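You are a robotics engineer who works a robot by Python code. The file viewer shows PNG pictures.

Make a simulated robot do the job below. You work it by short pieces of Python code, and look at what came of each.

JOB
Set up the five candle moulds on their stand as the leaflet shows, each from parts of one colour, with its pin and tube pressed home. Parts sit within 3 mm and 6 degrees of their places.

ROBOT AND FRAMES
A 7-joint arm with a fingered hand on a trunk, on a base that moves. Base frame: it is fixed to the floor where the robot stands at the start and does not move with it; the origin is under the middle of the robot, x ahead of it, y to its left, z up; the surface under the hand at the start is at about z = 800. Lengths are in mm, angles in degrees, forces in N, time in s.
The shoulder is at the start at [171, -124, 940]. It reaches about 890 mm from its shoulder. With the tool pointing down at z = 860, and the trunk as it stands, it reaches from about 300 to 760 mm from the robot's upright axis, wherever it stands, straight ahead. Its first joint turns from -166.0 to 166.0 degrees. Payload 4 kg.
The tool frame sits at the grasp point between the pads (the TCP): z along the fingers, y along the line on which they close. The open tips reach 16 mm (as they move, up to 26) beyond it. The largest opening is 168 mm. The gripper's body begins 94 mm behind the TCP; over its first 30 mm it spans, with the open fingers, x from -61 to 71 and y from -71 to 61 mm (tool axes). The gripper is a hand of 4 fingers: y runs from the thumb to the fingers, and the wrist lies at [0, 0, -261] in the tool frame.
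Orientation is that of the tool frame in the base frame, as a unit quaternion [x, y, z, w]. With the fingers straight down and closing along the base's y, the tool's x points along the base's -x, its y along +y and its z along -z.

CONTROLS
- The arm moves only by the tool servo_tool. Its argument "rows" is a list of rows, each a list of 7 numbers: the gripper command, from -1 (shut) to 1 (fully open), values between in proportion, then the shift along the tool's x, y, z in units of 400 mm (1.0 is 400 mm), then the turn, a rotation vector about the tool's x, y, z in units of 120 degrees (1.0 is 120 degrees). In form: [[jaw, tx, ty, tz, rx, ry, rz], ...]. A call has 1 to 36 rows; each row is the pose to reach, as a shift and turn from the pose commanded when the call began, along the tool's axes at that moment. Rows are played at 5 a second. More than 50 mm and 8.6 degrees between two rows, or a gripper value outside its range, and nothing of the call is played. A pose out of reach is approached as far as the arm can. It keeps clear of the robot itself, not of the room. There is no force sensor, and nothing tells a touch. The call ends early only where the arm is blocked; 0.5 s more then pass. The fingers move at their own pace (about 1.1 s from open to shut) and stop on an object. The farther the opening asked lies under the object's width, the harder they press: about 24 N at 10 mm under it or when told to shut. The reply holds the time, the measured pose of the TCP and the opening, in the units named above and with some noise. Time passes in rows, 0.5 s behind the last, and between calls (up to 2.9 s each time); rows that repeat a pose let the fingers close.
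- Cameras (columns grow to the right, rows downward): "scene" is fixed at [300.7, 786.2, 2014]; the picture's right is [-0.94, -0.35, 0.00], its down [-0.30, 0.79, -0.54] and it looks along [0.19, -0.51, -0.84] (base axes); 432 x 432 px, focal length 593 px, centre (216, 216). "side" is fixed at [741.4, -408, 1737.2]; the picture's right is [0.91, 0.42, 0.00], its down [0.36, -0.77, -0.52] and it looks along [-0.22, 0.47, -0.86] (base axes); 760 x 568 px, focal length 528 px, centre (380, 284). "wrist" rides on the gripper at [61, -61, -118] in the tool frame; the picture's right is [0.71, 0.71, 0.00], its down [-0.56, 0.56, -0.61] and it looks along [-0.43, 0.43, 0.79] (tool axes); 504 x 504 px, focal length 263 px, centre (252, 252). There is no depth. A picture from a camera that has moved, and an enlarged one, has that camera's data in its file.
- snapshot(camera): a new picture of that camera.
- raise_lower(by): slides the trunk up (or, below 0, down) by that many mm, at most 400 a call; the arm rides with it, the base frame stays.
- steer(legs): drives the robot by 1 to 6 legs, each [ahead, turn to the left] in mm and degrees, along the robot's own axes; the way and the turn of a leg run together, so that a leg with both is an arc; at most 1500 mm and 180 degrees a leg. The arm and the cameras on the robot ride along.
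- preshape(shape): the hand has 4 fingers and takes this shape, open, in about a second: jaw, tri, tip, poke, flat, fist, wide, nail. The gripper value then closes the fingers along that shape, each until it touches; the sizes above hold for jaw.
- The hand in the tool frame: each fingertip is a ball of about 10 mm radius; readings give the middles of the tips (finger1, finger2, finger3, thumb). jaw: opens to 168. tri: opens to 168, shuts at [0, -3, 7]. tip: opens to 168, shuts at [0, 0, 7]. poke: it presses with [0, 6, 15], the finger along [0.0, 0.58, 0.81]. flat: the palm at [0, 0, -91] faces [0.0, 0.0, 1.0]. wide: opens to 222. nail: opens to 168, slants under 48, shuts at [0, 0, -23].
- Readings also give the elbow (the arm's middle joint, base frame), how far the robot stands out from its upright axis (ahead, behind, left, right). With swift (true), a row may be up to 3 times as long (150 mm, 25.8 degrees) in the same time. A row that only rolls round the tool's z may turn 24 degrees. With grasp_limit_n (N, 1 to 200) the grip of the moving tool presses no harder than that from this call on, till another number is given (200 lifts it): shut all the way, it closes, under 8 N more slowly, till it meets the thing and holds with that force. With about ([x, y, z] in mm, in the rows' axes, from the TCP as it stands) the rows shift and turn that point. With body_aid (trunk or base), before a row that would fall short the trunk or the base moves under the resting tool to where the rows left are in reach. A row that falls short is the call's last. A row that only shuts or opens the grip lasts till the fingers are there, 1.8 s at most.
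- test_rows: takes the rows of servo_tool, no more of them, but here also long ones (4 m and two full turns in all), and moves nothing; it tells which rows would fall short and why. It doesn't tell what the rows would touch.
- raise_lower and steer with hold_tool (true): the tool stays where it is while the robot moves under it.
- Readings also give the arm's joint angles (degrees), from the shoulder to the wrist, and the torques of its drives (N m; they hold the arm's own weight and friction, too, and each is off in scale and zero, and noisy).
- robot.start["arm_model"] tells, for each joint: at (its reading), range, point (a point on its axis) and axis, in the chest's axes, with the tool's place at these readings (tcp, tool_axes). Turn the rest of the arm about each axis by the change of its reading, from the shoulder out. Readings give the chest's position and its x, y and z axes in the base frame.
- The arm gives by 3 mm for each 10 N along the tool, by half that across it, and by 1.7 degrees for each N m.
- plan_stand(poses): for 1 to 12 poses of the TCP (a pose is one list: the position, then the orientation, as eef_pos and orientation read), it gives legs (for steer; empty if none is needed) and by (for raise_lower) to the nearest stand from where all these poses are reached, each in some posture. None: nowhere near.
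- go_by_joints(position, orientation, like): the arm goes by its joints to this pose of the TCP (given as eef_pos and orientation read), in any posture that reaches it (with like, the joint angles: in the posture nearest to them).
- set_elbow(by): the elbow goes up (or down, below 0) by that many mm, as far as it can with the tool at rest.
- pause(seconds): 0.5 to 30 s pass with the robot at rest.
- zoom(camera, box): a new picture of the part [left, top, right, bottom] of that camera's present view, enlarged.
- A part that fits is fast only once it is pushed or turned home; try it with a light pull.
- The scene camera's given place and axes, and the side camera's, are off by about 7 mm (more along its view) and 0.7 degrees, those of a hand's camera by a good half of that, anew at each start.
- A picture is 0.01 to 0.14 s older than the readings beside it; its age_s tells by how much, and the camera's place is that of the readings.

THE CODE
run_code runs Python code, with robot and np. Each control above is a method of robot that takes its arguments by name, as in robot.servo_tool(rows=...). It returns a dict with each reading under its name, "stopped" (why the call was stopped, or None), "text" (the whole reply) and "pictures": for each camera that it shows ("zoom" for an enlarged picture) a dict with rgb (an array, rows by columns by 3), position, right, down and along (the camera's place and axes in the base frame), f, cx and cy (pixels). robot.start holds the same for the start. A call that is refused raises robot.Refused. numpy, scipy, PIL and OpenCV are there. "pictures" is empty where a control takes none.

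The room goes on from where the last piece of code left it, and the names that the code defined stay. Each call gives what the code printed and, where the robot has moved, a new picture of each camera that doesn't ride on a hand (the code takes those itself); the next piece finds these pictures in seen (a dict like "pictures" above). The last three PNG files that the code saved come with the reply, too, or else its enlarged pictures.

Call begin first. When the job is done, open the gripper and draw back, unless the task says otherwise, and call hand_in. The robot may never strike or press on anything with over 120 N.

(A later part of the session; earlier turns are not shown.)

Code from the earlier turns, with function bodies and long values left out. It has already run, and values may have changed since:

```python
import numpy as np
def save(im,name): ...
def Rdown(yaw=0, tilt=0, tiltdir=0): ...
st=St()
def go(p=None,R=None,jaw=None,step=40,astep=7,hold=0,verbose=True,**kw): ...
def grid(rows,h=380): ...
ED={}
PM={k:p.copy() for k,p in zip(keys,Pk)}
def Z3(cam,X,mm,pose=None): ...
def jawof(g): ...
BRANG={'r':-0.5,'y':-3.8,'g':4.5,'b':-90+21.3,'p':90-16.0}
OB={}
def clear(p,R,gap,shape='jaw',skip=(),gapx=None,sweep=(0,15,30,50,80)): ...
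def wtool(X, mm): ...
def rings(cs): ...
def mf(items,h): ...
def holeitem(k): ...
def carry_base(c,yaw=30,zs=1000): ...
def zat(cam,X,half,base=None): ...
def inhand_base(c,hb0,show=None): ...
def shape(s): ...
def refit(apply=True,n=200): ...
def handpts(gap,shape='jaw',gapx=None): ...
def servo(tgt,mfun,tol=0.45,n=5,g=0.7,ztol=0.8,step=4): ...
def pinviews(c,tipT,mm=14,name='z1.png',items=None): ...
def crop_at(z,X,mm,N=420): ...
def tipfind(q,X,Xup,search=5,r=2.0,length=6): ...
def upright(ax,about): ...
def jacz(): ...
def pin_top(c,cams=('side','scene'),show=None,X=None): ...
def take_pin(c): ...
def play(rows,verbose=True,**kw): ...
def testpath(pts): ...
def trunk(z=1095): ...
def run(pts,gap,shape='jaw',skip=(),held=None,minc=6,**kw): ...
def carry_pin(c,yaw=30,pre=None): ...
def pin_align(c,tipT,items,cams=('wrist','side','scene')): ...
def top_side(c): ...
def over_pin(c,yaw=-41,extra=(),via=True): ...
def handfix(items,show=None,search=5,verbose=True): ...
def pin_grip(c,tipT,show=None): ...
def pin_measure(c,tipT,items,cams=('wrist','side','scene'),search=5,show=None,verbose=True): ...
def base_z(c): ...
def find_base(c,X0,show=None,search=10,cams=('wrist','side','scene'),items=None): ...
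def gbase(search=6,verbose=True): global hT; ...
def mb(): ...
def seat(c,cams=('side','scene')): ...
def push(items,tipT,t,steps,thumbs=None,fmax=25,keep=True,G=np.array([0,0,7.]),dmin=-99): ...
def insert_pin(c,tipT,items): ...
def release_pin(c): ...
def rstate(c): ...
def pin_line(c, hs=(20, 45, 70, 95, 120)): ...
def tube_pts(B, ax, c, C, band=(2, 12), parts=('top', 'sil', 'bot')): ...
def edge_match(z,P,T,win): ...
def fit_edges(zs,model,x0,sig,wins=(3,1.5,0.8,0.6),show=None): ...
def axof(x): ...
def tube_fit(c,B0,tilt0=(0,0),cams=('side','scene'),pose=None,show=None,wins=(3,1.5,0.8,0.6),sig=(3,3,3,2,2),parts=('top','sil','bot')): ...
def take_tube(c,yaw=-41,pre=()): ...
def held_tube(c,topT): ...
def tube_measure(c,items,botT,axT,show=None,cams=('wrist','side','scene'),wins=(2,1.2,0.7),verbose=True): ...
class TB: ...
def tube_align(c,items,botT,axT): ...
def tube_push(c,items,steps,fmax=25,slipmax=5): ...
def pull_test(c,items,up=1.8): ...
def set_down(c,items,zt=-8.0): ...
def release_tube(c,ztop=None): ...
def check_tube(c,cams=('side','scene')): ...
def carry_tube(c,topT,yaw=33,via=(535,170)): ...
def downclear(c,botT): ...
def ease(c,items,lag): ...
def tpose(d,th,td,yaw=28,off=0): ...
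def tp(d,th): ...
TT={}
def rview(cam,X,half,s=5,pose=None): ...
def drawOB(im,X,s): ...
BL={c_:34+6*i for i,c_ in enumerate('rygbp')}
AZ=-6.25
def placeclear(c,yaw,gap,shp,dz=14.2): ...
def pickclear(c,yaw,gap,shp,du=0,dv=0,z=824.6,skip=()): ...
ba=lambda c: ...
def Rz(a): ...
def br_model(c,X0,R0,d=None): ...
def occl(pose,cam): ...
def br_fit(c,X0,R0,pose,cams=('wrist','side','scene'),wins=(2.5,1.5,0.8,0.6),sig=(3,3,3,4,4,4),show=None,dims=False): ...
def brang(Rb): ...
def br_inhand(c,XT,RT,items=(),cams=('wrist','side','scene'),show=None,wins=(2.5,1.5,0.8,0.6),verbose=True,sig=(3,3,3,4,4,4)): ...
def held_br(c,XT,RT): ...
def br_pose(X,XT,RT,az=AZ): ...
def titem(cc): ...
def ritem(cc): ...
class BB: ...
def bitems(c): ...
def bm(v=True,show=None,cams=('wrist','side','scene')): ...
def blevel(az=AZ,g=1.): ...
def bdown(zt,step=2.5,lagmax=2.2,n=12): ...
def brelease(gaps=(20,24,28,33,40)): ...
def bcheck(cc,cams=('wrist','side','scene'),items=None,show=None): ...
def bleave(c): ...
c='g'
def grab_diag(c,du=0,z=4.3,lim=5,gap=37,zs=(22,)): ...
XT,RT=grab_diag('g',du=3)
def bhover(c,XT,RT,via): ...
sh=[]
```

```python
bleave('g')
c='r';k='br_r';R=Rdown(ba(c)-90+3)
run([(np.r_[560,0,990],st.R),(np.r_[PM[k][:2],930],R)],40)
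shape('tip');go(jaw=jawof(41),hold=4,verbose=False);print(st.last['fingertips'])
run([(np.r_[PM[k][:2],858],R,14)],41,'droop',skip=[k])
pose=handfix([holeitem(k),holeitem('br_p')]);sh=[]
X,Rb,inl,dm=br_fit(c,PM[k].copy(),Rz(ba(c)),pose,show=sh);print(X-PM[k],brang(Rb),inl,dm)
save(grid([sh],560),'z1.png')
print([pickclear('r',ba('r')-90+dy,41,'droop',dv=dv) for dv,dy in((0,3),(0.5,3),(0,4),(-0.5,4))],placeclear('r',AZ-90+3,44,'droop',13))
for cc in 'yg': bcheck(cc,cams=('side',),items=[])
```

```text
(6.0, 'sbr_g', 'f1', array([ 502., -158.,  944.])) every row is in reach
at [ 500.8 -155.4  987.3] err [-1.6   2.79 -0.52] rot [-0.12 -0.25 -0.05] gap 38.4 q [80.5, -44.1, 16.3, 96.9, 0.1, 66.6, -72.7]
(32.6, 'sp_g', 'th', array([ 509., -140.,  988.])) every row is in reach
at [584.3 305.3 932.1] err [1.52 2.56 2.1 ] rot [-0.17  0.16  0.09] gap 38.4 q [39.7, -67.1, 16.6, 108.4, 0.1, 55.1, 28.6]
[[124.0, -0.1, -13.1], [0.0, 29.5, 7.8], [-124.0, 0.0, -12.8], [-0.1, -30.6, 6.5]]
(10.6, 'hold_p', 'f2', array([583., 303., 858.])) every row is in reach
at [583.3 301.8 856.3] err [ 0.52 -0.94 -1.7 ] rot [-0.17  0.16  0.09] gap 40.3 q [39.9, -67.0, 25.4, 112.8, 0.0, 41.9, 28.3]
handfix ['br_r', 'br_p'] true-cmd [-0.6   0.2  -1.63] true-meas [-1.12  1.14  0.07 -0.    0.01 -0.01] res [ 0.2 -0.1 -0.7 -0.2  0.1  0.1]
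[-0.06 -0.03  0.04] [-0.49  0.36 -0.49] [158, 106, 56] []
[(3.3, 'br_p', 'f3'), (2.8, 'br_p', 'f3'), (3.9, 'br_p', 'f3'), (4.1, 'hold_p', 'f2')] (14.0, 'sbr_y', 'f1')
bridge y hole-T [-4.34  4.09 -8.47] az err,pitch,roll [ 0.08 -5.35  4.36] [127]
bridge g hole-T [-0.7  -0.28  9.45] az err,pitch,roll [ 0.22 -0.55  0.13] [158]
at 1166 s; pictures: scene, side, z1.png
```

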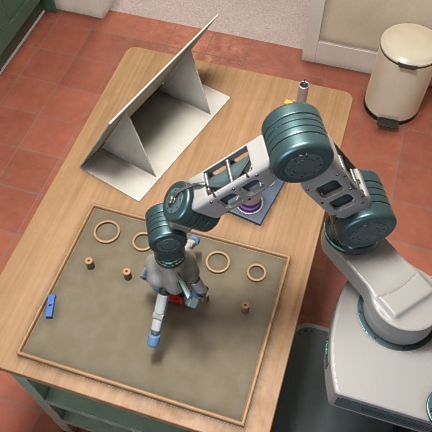

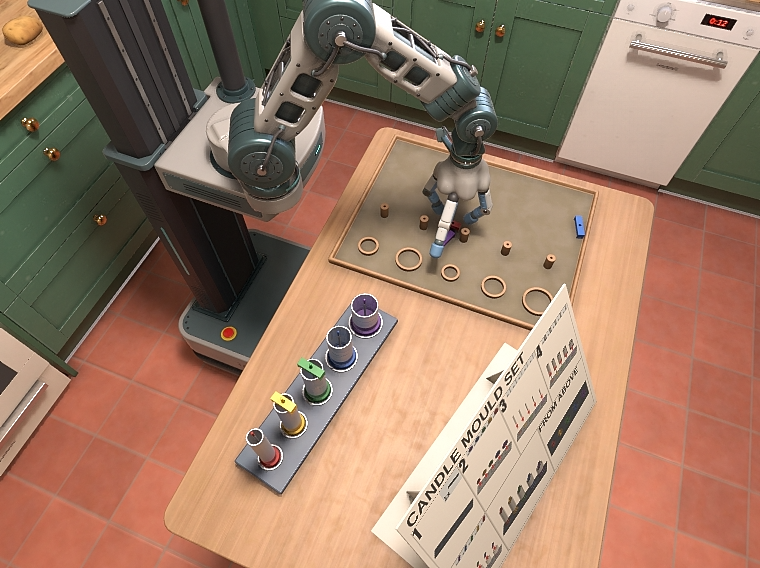

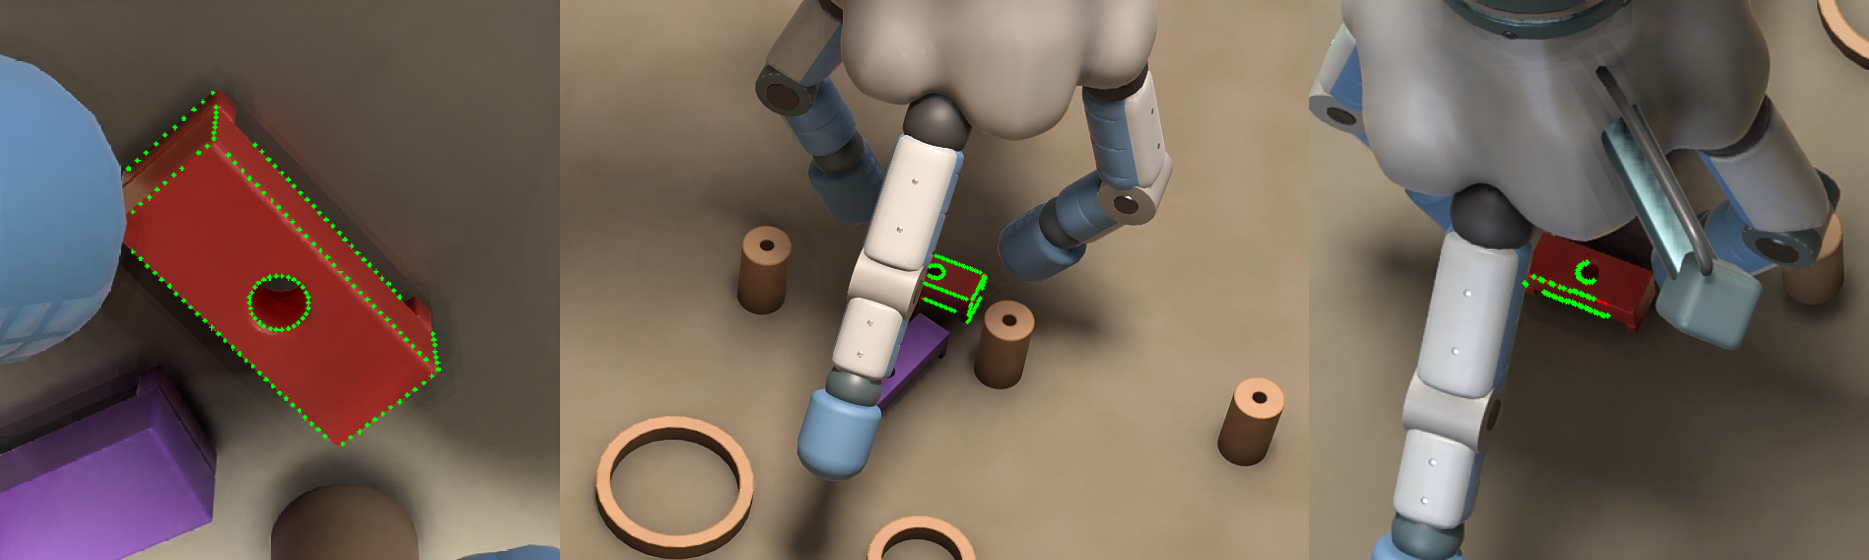

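```python
t=PM[k]+[0,0.2,0];m=mf([holeitem(k),holeitem('br_p')],np.zeros(3))
servo(t+[0,0,22],m,tol=0.8,n=3,ztol=2);assert st.nob>=1
servo(t+[0,0,7],m,step=4,tol=0.8,n=2,g=0.5,ztol=1.5);servo(t+[0,0,4.4],m,tol=0.6,n=4,g=0.45,ztol=0.6);assert st.nob>=1
p,R=st.true;XT=R.T@(PM[k]-p);RT=R.T@Rz(ba(c));print('expected in hand',XT)
a=wtool([0,0,6],40)['rgb']
go(jaw=jawof(35),hold=2,grasp_limit_n=5,verbose=False);go(jaw=jawof(22),hold=7,verbose=False);print(st.last['fingertips'],st.last['finger_gap'])
b=wtool([0,0,6],40)['rgb']
go(st.p+[0,0,10],step=2.5,hold=1,verbose=False)
sh=[];X,Rb,XT,RT=br_inhand(c,XT,RT,[holeitem('br_p')],show=sh,sig=(1,1,1,2,2,2),wins=(1.5,0.8,0.6))
save(grid([[a,b],sh],450),'z3.png');print(st.last['fingertips'])
```

```text
servo left [-0.01 -0.19 -0.86] after 2 gap 40.3 tq [-12.02, -4.41]
servo left [ 0.17 -0.25  0.75] after 1 gap 40.3 tq [-12.66, -4.49]
servo left [ 0.15 -0.21 -0.42] after 1 gap 40.3 tq [-12.2, -4.25]
expected in hand [-0.4   0.15  4.82]
[[102.1, 0.1, 2.8], [-0.1, 23.4, 5.3], [-103.3, 0.3, 3.1], [0.2, -25.6, 4.5]] 39.0
bridge [581.73 301.58 830.7 ] az,pitch,roll [ 0.23  1.01 -0.05] tool [-0.74 -0.83  4.73] [112, 45] n 1
[[102.1, 0.1, 2.8], [-0.1, 23.4, 5.3], [-103.3, 0.3, 3.1], [0.2, -25.6, 4.5]]
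at 1176 s; pictures: scene, side, z3.png
```

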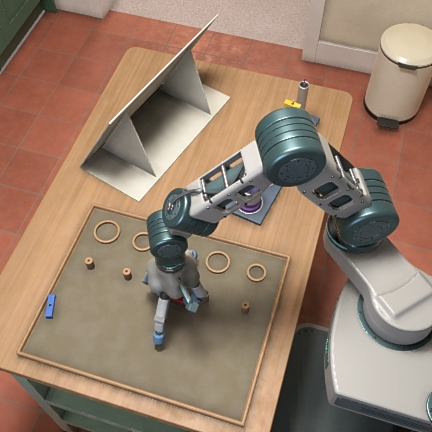

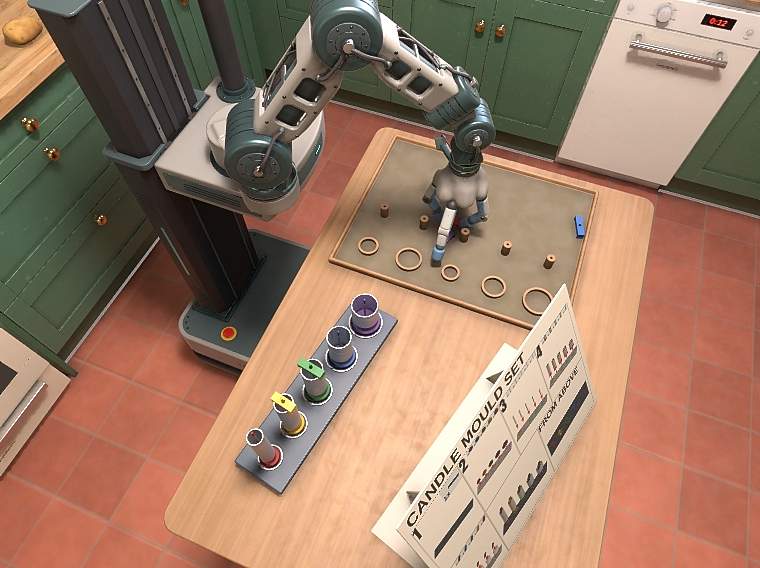

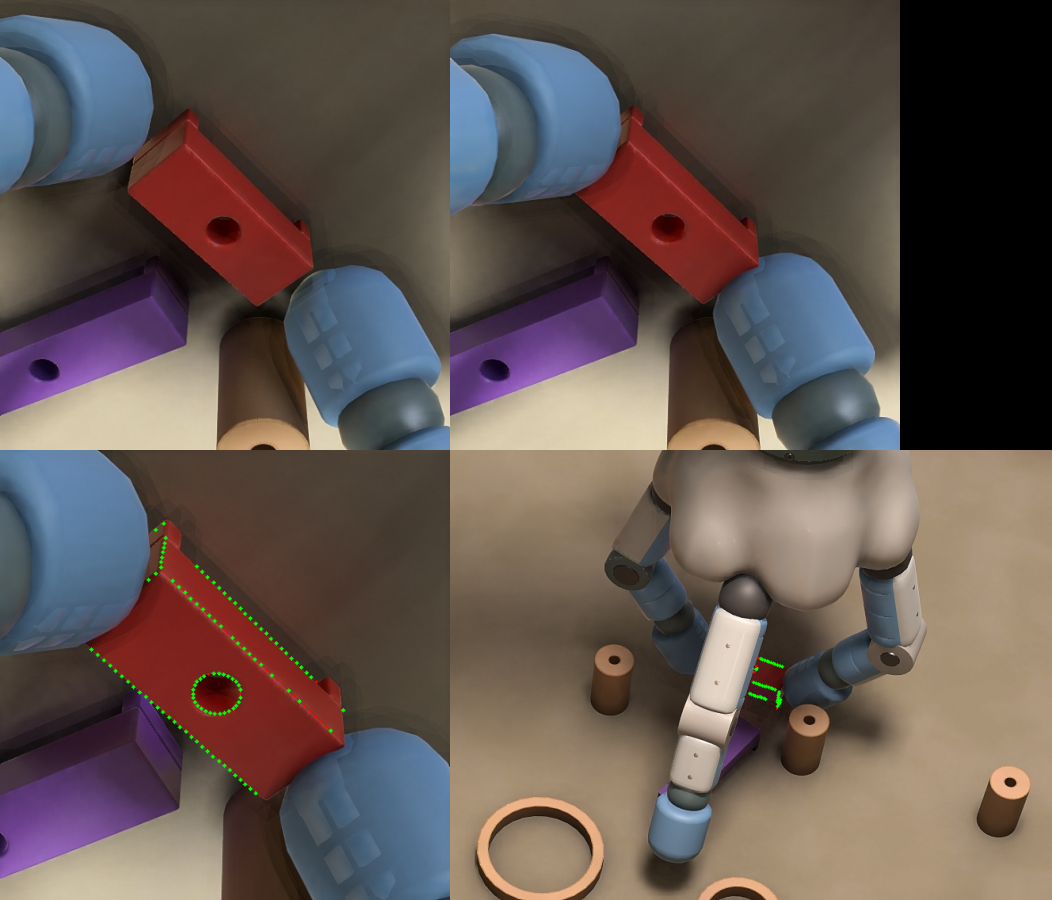

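```python
r=robot.pause(seconds=4);st.last=r
X,Rb,XT2,RT2=br_inhand(c,XT,RT,[holeitem('br_p')],sig=(1,1,1,2,2,2),wins=(1.5,0.8,0.6));print(st.last['fingertips'])
assert np.linalg.norm(XT2-XT)<0.8 and abs(brang(Rb)[2])<4
T=TT[c];p,R=br_pose(T+[0,0,48],XT2,RT2);OB.pop('br_r',None)
run([(np.r_[st.p[:2],890],st.R,10),(np.r_[600,200,970],R,30),(np.r_[575,-100,1015],R,35),(p+[15,0,16],R,25),(p,R,6)],30,'droop',skip=['sp_r'],held=held_br(c,XT2,RT2),minc=2)
BB.XT,BB.RT=XT2,RT2
sh=[];handfix(bitems('r')+[titem('r')],show=sh);save(grid([sh],300),'z1.png')
sh=[];bm();bm(show=sh);save(grid([sh],560),'z3.png');print(st.last['fingertips'])
```

```text
bridge [581.48 301.36 830.67] az,pitch,roll [0.77 1.82 2.12] tool [-0.95 -0.98  4.8 ] [121, 41] n 1
[[102.1, 0.1, 2.8], [-0.1, 23.4, 5.3], [-103.3, 0.3, 3.1], [0.2, -25.6, 4.5]]
(4.4, 'hold_p', 'f2', array([583., 301., 846.])) every row is in reach
at [ 484.7 -294.3  999.8] err [-1.47  0.82 -0.54] rot [-0.16 -0.19 -0.39] gap 38.5 q [75.5, -25.6, 32.5, 70.2, 13.1, 76.9, -54.1]
handfix ['ring_r', 'ring_y', 'ring_g', 'top_r'] true-cmd [-0.95  1.04 -1.61] true-meas [ 0.52  0.22 -1.07  0.06  0.03  0.01] res [ 0.1 -0.3  1.8 -0.1  0.6 -0.  -0.3  0.1  0.6]
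hole-T [-0.77  1.16 46.43] ang [-7.33 -1.74 -0.02] tool [-0.91 -0.67  4.65] hand z-T 51.0 lag -1.7 n 3 [-14.63, -6.0]
hole-T [-0.75  1.11 46.39] ang [-7.51 -2.    0.17] tool [-0.95 -0.64  4.69] hand z-T 51.0 lag -1.7 n 3 [-14.63, -6.0]
[[102.1, 0.1, 2.8], [-0.1, 23.4, 5.3], [-102.0, -0.3, 3.2], [0.2, -25.6, 4.5]]
at 1190 s; pictures: scene, side, z1.png, z3.png
```

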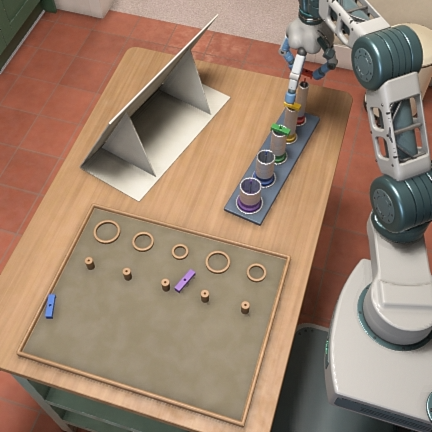

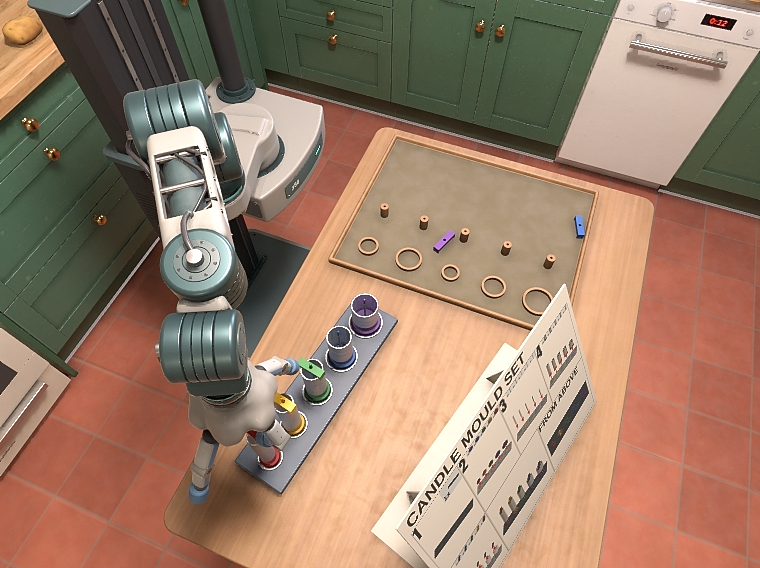

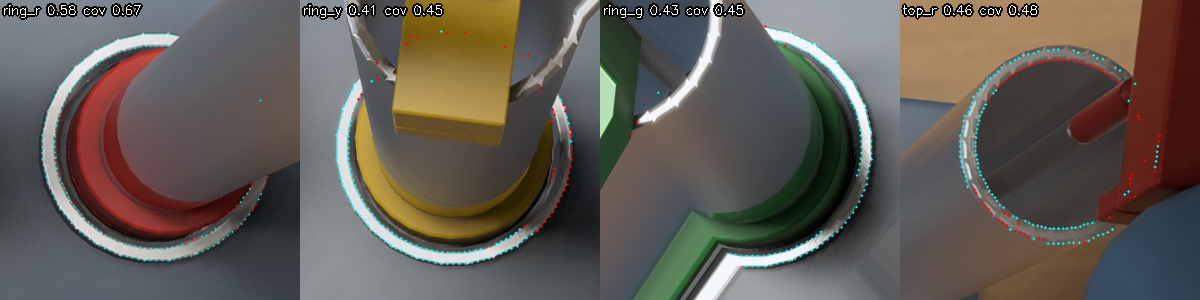

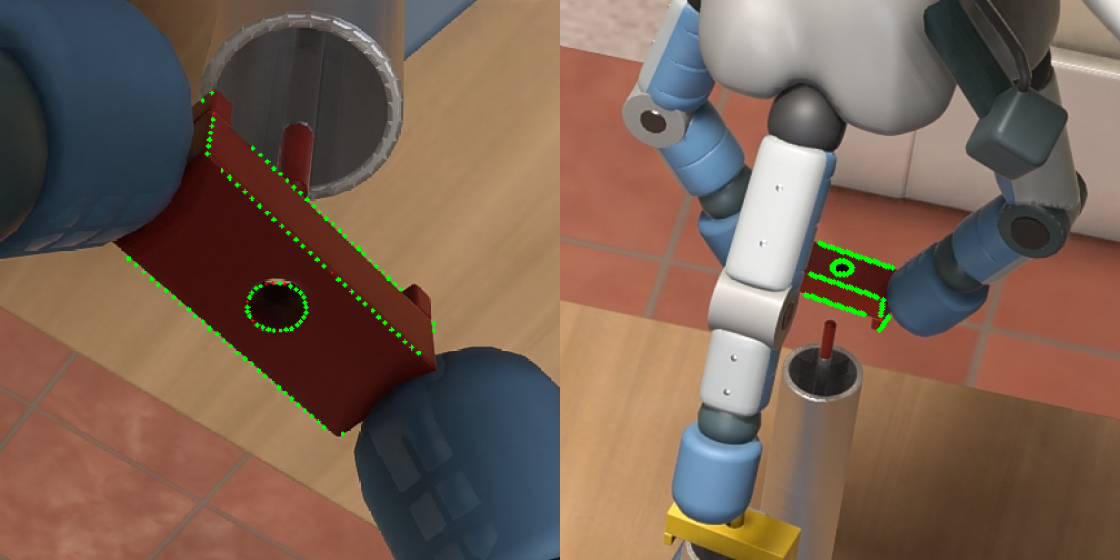

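```python
blevel(g=0.8);bm()
cl=clear(TT[c]+[0,0,12],st.R,30,'droop',skip=['st_r','sp_r']);print(cl);assert cl[0]>6
servo(TT[c]+[0,0,35],lambda:bm(),tol=0.6,n=4,g=0.5,ztol=1.2)
assert np.hypot(*(BB.X-TT[c])[:2])<1.3
bdown(19)
```

```text
hole-T [-0.36  1.24 46.18] ang [-6.6  -1.05  0.23] tool [-0.86 -0.7   4.54] hand z-T 50.7 lag -2.1 n 3 [-14.22, -6.16]
(9.8, 'st_y', 'f1')
hole-T [-0.36  1.21 46.12] ang [-6.6  -1.04 -0.01] tool [-0.9  -0.7   4.63] hand z-T 50.7 lag -2.0 n 3 [-14.22, -6.16]
hole-T [-0.27  0.79 35.84] ang [-6.59 -1.04  0.23] tool [-0.8  -0.85  4.44] hand z-T 40.2 lag -1.7 n 3 [-14.49, -6.17]
hole-T [-0.18  0.7  35.82] ang [-6.62 -1.19 -0.03] tool [-0.75 -0.84  4.39] hand z-T 40.2 lag -1.3 n 3 [-14.19, -6.27]
hole-T [-0.15  0.65 35.78] ang [-6.6  -1.07  0.23] tool [-0.78 -0.86  4.4 ] hand z-T 40.1 lag -1.0 n 3 [-14.64, -6.06]
hole-T [ 0.18 -0.34 35.82] ang [-6.65 -0.94  0.31] tool [-0.78 -0.92  4.37] hand z-T 40.1 lag -0.6 n 3 [-14.13, -6.36]
servo left [-0.18  0.34 -0.82] after 3 gap 38.5 tq [-14.13, -6.36]
hole-T [-0.99  0.08 32.99] ang [-6.63 -1.05  0.21] tool [-0.73 -0.92  4.31] hand z-T 37.2 lag -1.0 n 3 [-14.35, -6.23]
hole-T [ 0.34  0.09 29.45] ang [-6.65 -1.04  0.42] tool [-0.74 -0.95  4.35] hand z-T 33.8 lag -1.9 n 3 [-14.08, -6.2]
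hole-T [ 0.82 -1.   26.74] ang [-6.63 -1.14  0.12] tool [-0.78 -0.86  4.5 ] hand z-T 31.2 lag -2.0 n 3 [-14.56, -6.0]
hole-T [-0.06  0.66 24.69] ang [-6.63 -1.22  0.06] tool [-0.7  -0.75  4.19] hand z-T 28.8 lag -1.9 n 3 [-14.55, -6.09]
hole-T [ 0.11  0.48 22.43] ang [-6.43 -0.92  0.01] tool [-0.58 -0.99  4.08] hand z-T 26.5 lag -1.7 n 3 [-14.28, -6.24]
hole-T [ 0.14 -0.06 19.19] ang [-6.47 -0.94  0.26] tool [-0.65 -0.94  4.1 ] hand z-T 23.3 lag -2.4 n 3 [-14.69, -5.97]
at 1200 s; pictures: scene, side, z3.png
```

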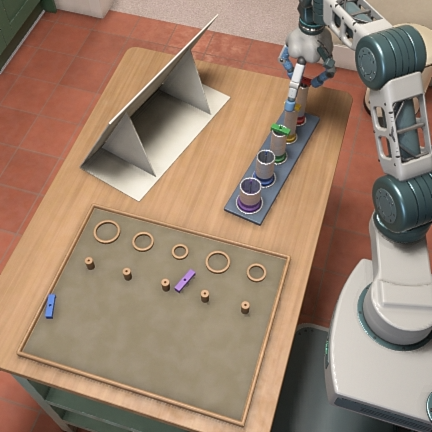

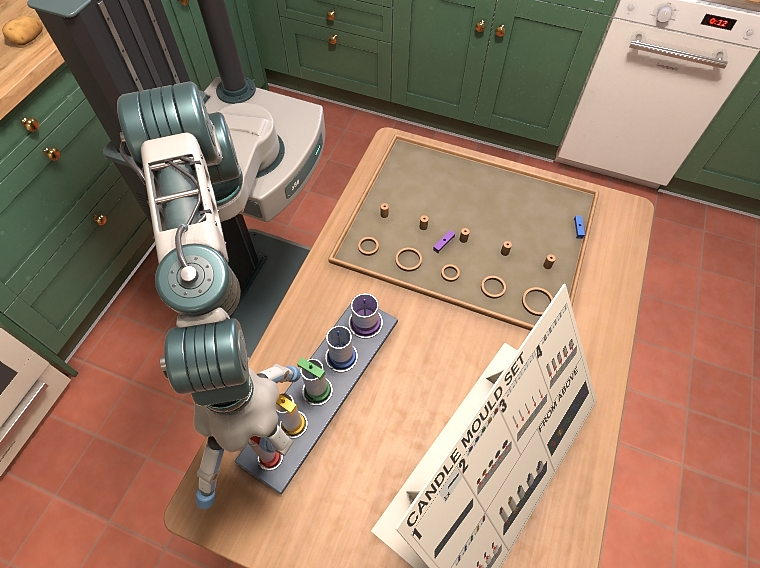

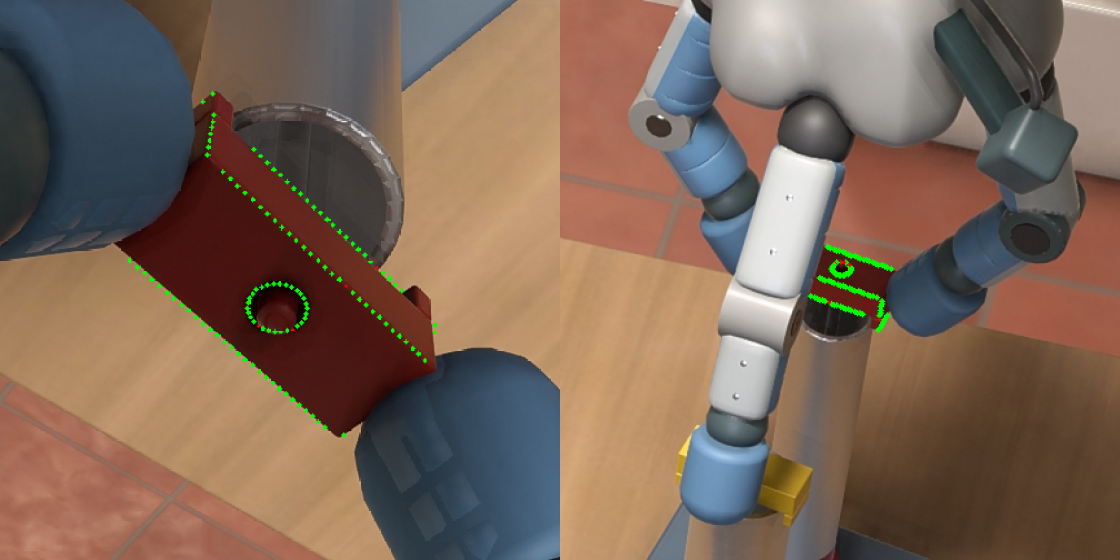

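```python
bdown(9.3,step=2,lagmax=1.8,n=8)
assert BB.X[2]-TT[c][2]<11
brelease((28,32,36,41,46))
sh=[];X,Rb=bcheck(c,show=sh);save(grid([sh],560),'z1.png')
```

```text
hole-T [-1.13  0.17 17.  ] ang [-6.6  -1.12  0.18] tool [-0.74 -0.79  4.27] hand z-T 21.2 lag -2.5 n 3 [-14.65, -5.94]
hole-T [ 0.04 -0.03 14.85] ang [-6.58 -0.91  0.32] tool [-0.89 -0.6   4.49] hand z-T 19.3 lag -2.4 n 3 [-14.7, -5.84]
hole-T [ 0.12 -0.34 13.43] ang [-6.52 -0.97  0.32] tool [-0.88 -0.54  4.51] hand z-T 17.9 lag -1.8 n 3 [-14.77, -5.88]
hole-T [-0.04 -0.33 11.3 ] ang [-6.53 -0.8   0.31] tool [-0.96 -0.56  4.63] hand z-T 15.9 lag -1.8 n 3 [-14.31, -6.28]
hole-T [-0.2   0.39  9.71] ang [-6.59 -0.79  1.33] tool [-0.77 -0.97  4.31] hand z-T 14.0 lag -1.7 n 3 [-14.54, -5.96]
[[123.1, 0.3, -12.4], [0.4, 32.7, 6.5], [-124.5, 0.4, -12.8], [0.0, -33.5, 5.9]]
bridge r hole-T [-0.58  0.35  9.62] az err,pitch,roll [0.62 0.93 2.29] [147, 113]
at 1209 s; pictures: scene, side, z3.png, z1.png
```

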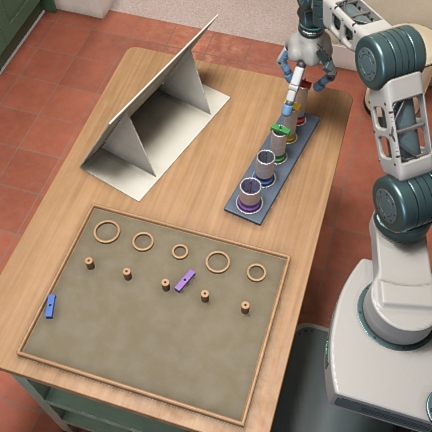

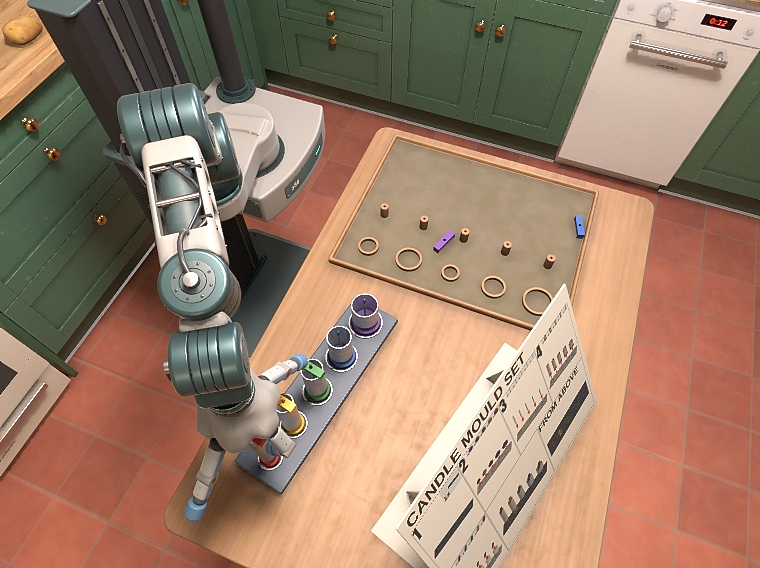

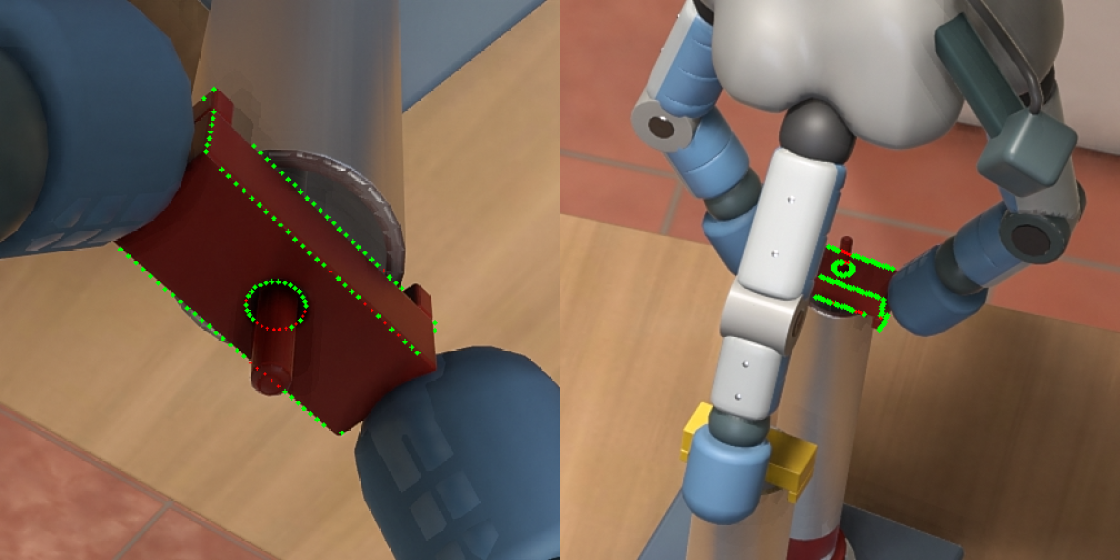

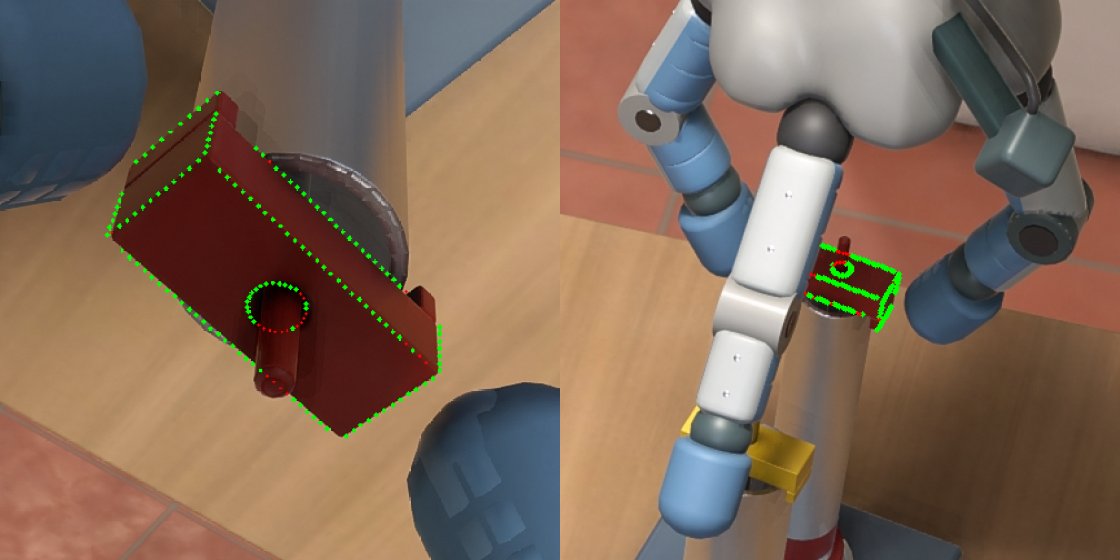

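```python
OB['sbr_r']=[('box',TT[c][:2].copy(),np.radians(AZ),BL[c]/2,7,TT[c][2]-5,TT[c][2]+9)];BB.done+='r'
run([(np.r_[st.p[:2],TT[c][2]+34],st.R,6),(np.r_[st.p[:2],1008],st.R,12)],46,'tip',skip=['st_r','sp_r'],minc=1)
run([(np.r_[575,-150,1015],st.R),(np.r_[600,150,985],st.R),(np.r_[520,400,960],Rdown(-60))],46,'tip')
for cc in 'ryg': bcheck(cc,cams=('side','scene'),items=[])
c='p';k='br_p';R=Rdown(ba(c)-90)
print([pickclear('p',ba('p')-90+dy,65,'droop',dv=dv) for dv,dy in((0,0),(0,2),(1,0))])
go(jaw=jawof(65),hold=3,verbose=False)
run([(np.r_[PM[k][:2],920],R),(np.r_[PM[k][:2],858],R,14)],65,'droop',skip=[k])
pose=handfix([holeitem(k)]);sh=[]
X,Rb,inl,dm=br_fit(c,PM[k].copy(),Rz(ba(c)),pose,show=sh);print(X-PM[k],brang(Rb),inl,dm)
save(grid([sh],560),'z1.png')
```

```text
(6.1, 'sbr_r', 'th', array([ 487., -297.,  972.])) every row is in reach
at [ 485.7 -295.5 1008. ] err [-1.39  1.09  0.  ] rot [ 0.07  0.19 -0.48] gap 46.3 q [78.0, -27.7, 32.1, 69.4, 9.4, 77.2, -51.8]
(30.8, 'sp_r', 'th', array([ 492., -288., 1008.])) every row is in reach
at [516.9 402.4 958. ] err [-3.1  2.4 -2. ] rot [-0.07 -0.35 -0.36] gap 46.3 q [30.3, -75.7, 11.1, 110.0, 0.6, 58.8, 18.9]
bridge r hole-T [-0.24  0.12  9.32] az err,pitch,roll [-0.39 -0.28 -1.23] [158, 149]
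bridge y hole-T [1.2  0.12 9.36] az err,pitch,roll [-0.92 -0.05 -0.85] [159, 153]
bridge g hole-T [-0.72 -0.19  9.2 ] az err,pitch,roll [ 0.2  -0.14 -0.73] [156, 149]
[(5.9, 'hold_g', 'f1'), (6.7, 'hold_g', 'f1'), (6.8, 'hold_g', 'f1')]
(12.1, 'hold_p', 'f2', array([583., 253., 858.])) every row is in reach
at [582.4 254.5 856.8] err [-0.74  1.7  -1.2 ] rot [ 0.11 -0.02 -0.21] gap 65.4 q [48.2, -70.0, 24.9, 113.3, -0.1, 41.5, -48.3]
handfix ['br_p'] true-cmd [-0.88  1.87 -1.53] true-meas [-0.14  0.17 -0.33  0.    0.   -0.  ] res [ 0.  -0.   1.9]
[-0.13 -0.12  0.14] [73.97  0.19 -0.84] [154, 142, 120] []
at 1222 s; pictures: scene, side, z1.png
```

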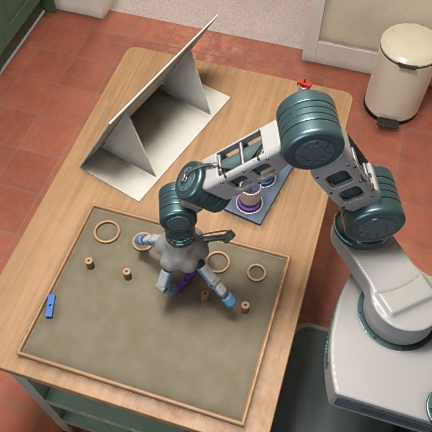

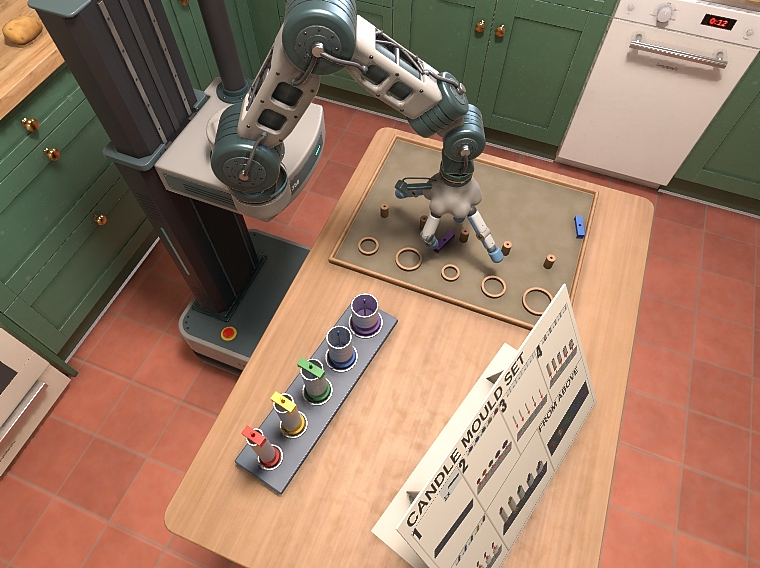

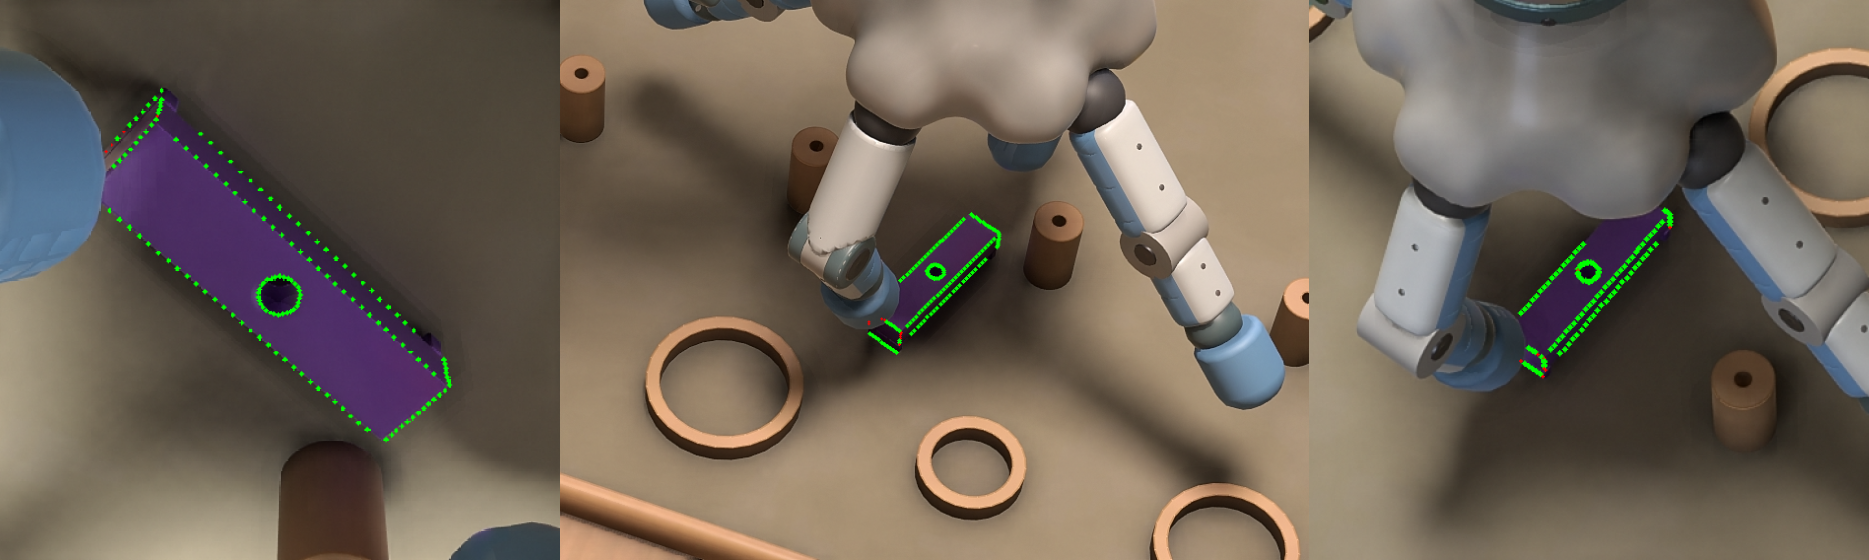

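```python
def pinch_ends(c,t,z=4.2,zs=(22,)):
    k='br_'+c;L=BL[c];m=mf([holeitem(k)],np.zeros(3))
    for z_ in zs: servo(t+[0,0,z_],m,tol=0.8,n=3,ztol=2);assert st.nob>=1
    servo(t+[0,0,z+2.5],m,step=4,tol=0.8,n=2,g=0.5,ztol=1.5);servo(t+[0,0,z],m,tol=0.6,n=4,g=0.45,ztol=0.6);assert st.nob>=1
    p,R=st.true;XT=R.T@(PM[k]-p);RT=R.T@Rz(ba(c));print('expected in hand',XT)
    a=wtool([0,0,6],45)['rgb']
    go(jaw=jawof(L+1),hold=2,grasp_limit_n=5,verbose=False);go(jaw=jawof(L-12),hold=7,verbose=False);print(st.last['fingertips'],st.last['finger_gap'])
    b=wtool([0,0,6],45)['rgb']
    go(st.p+[0,0,8],step=2.5,hold=1,verbose=False)
    sh=[];X,Rb,XT,RT=br_inhand(c,XT,RT,[],cams=('wrist',),show=sh,sig=(1,1,1,2,2,2),wins=(1.5,0.8,0.6))
    save(grid([[a,b]+sh+[Z3('side',X,45)['rgb']]],450),'z3.png');print(st.last['fingertips']);return XT,RT
XT,RT=pinch_ends('p',PM['br_p'].copy())
```

```text
servo left [-0.6  -0.19  0.28] after 1 gap 65.4 tq [-11.88, -4.5]
servo left [-0.04  0.21 -0.87] after 1 gap 65.4 tq [-12.11, -4.1]
servo left [0.32 0.15 0.08] after 1 gap 65.4 tq [-12.25, -4.19]
expected in hand [-0.26  0.22  4.12]
[[101.8, 0.0, 1.9], [-0.5, 36.5, 6.7], [-102.0, 0.3, 2.8], [0.5, -36.9, 6.0]] 57.1
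bridge [582.69 251.9  827.06] az,pitch,roll [74.1  -0.02 -1.25] tool [-0.33 -0.13  4.04] [120] n 0
[[101.8, 0.0, 1.9], [-0.5, 36.5, 6.7], [-102.0, 0.3, 2.8], [0.5, -36.9, 6.0]]
at 1231 s; pictures: scene, side, z3.png
```

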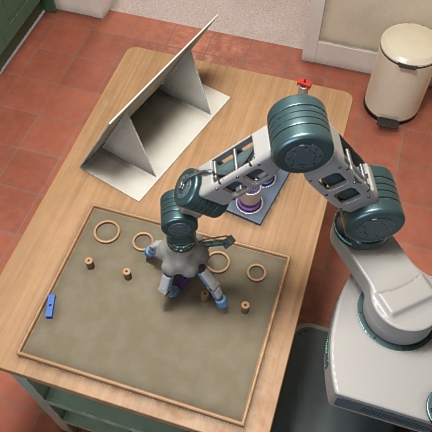

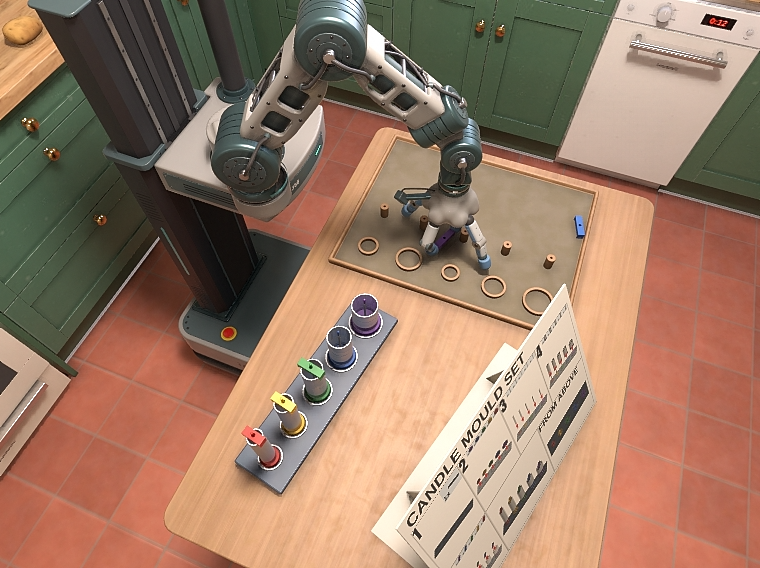

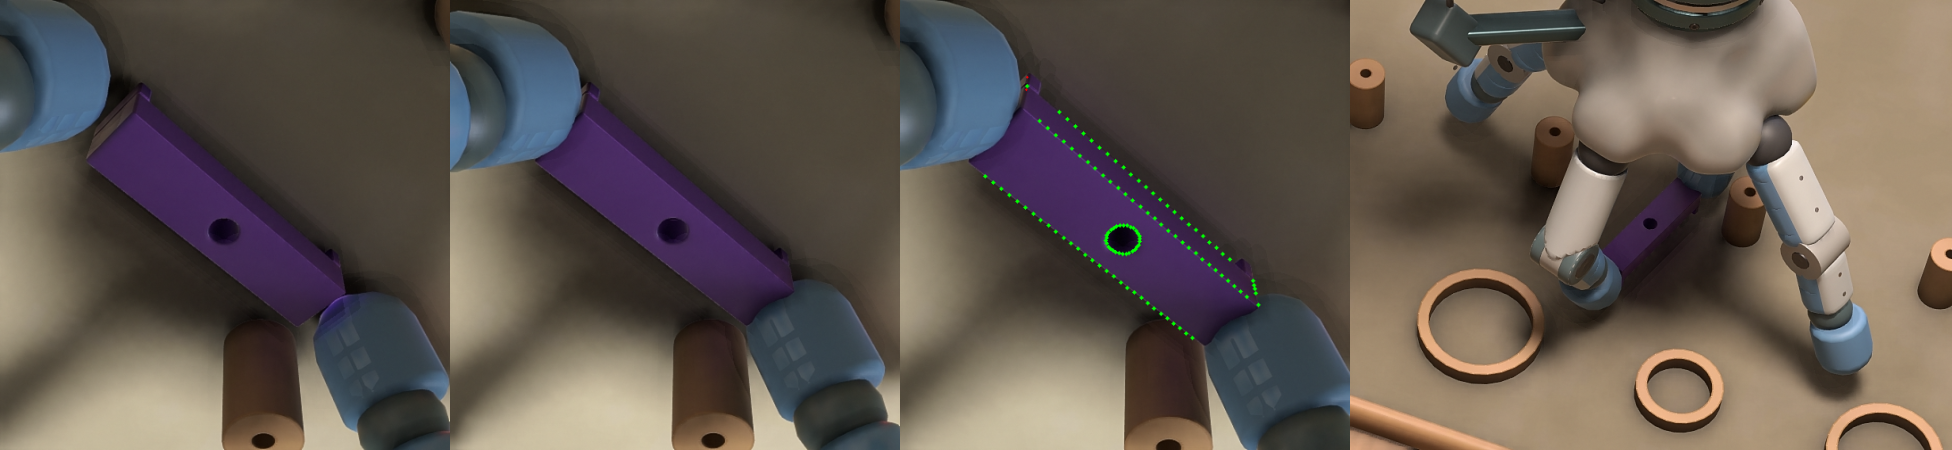

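```python
def put_on_tray(c,XT,RT,xy,az,gap,ref=()):
    k='br_'+c;OB.pop(k,None);p,R=br_pose(np.r_[xy,820.2],XT,RT,az)
    print('spot',clear(p,R,gap,'droop'))
    run([(np.r_[st.p[:2],872],st.R,8),(np.r_[p[:2],872],R,25),(p+[0,0,10],R,8)],BL[c]-5,'droop',held=held_br(c,XT,RT),minc=2)
    BB.XT,BB.RT=XT,RT
    def mm_():
        sh=[];X,Rb,XT2,RT2=br_inhand(c,BB.XT,BB.RT,ref,show=sh,wins=(2,1.2,0.7));BB.sh=sh;BB.X,BB.Rb=X,Rb;return X
    X=mm_();go(st.p+[0,0,820.2+3-X[2]],step=3,hold=1,verbose=False);X=mm_()
    for it in range(3):
        if X[2]<820.9: break
        go(st.p+[0,0,max(820.3-X[2],-2.5)],step=1.5,hold=1,verbose=False);X=mm_()
    L=BL[c];brelease((L-6,L-2,L+2,L+7,gap))
    go(st.p+[0,0,30],step=6,hold=1,verbose=False)
    pose=handfix(ref,verbose=False);sh=[]
    X,Rb,inl,_=br_fit(c,np.r_[X[:2],820.2],Rz(brang(BB.Rb)[0]),pose,show=sh);print('lies at',X,brang(Rb),inl)
    PM[k]=np.r_[X[:2],820.2];BRANG[c]=brang(Rb)[0];OB[k]=[('box',X[:2].copy(),np.radians(BRANG[c]),L/2,7,806.4,820.4)]
    save(grid([BB.sh,sh],400),'z1.png')
print([k_ for k_ in PM if k_.startswith('hold') or k_.startswith('pin')],[k_ for k_ in ED if k_.startswith('hold')])
put_on_tray('p',XT,RT,(568,382),0,70)
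```

```text
['pin_r', 'pin_g', 'pin_p', 'pin_y', 'pin_b', 'hold_r', 'hold_g', 'hold_p', 'hold_y', 'hold_b'] ['hold_r', 'hold_y', 'hold_g', 'hold_b', 'hold_p']
spot (15.7, 'rim', 'f1')
(4.9, 'hold_p', 'f2', array([584., 251., 844.])) every row is in reach
at [567.9 383.4 833.3] err [-0.22  1.16 -0.95] rot [0.06 0.07 0.15] gap 57.1 q [33.3, -70.1, 31.1, 109.1, -1.0, 39.1, 41.4]
bridge [567.05 383.66 830.72] az,pitch,roll [-0.06 -0.76  2.33] tool [ 0.2  -0.86  2.59] [121, 81] n 0
bridge [568.1  383.65 823.05] az,pitch,roll [-0.04 -0.76  2.32] tool [-0.01 -0.7   3.05] [119, 73] n 0
bridge [566.84 383.35 820.84] az,pitch,roll [0.12 0.24 0.71] tool [ 0.19 -0.56  2.67] [120, 74] n 0
[[124.2, 0.0, -13.0], [0.2, 44.2, 6.9], [-124.1, -0.3, -12.8], [0.8, -44.3, 6.1]]
lies at [567.69 383.55 820.79] [0.01 0.29 0.31] [107, 110, 11]
at 1244 s; pictures: scene, side, z1.png
```

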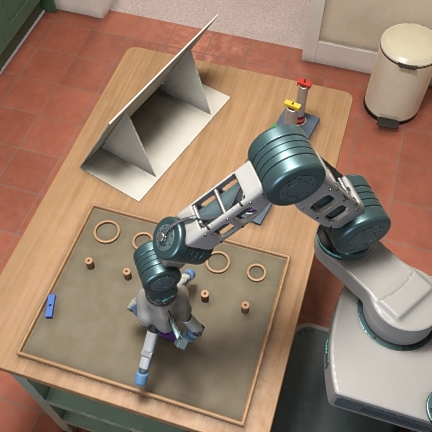

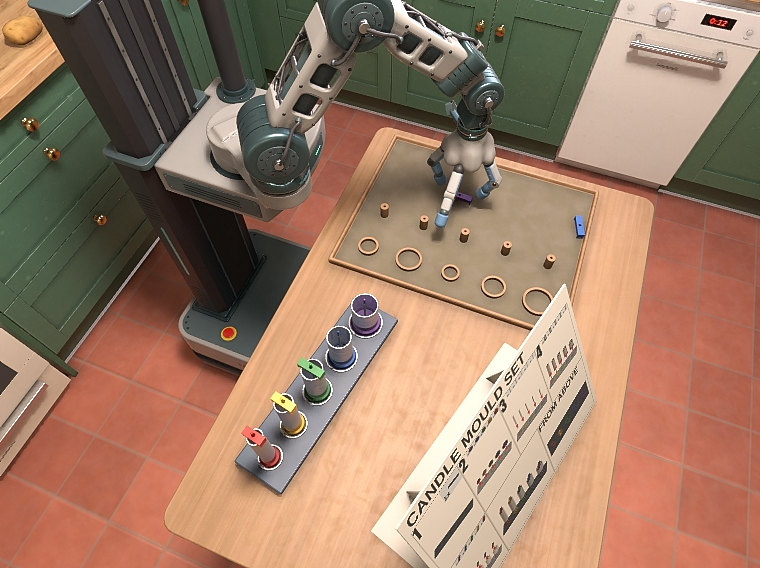

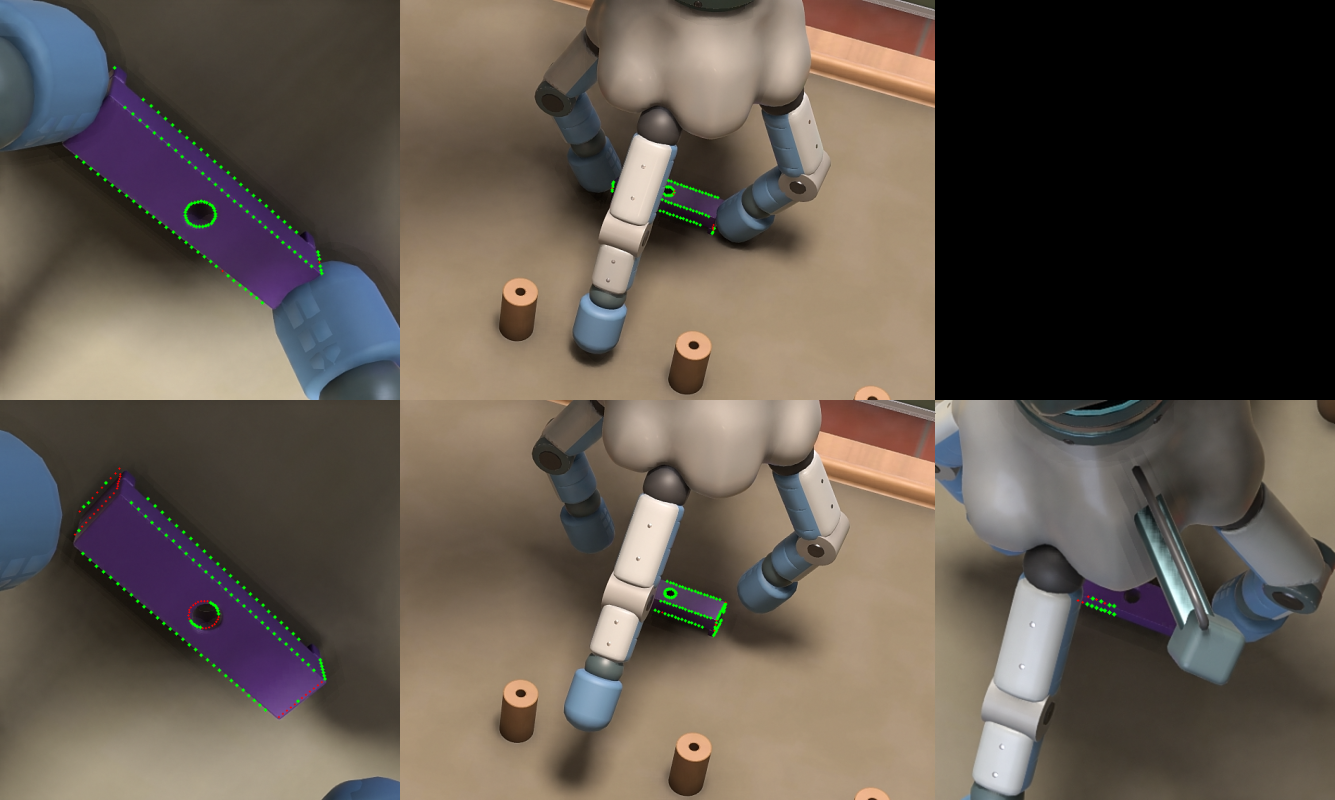

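```python
c='b';k='br_b';print(st.last['chest position'],st.last['trunk travel left (down, up)'])
a=np.radians(ba(c));u=np.r_[np.cos(a),np.sin(a),0];v=np.r_[-u[1],u[0],0]   # v points to the rim
print(u,v)
for th in (0,2,3,4,6):
    R=Rdown(21.3,th,21.3);p=PM[k]-3*v+[0,0,-0.5]-R@np.array([0,0,6.5])
    print(th,p,testpath([(np.r_[st.p[:2],900],st.R),(np.r_[740,400,900],R),(p+[0,0,35],R),(p,R)])[:200])
```

```text
[78.1, 211.2, 1083.7] [-570.0, 20.0]
[ 0.36 -0.93  0.  ] [0.93 0.36 0.  ]
0 [831.95 415.37 826.24] would fall short: row 17, 18 (row 17: the arm can't take that pose from this posture; short by 7.0 mm and 0.0 degrees; no clear posture reaches the last pose from here; it does with the base 100.0 mm 
2 [831.74 415.29 826.23] every row is in reach
3 [831.64 415.24 826.23] every row is in reach
4 [831.53 415.2  826.22] every row is in reach
6 [831.32 415.12 826.2 ] every row is in reach
at 1244 s; pictures: scene, side
```

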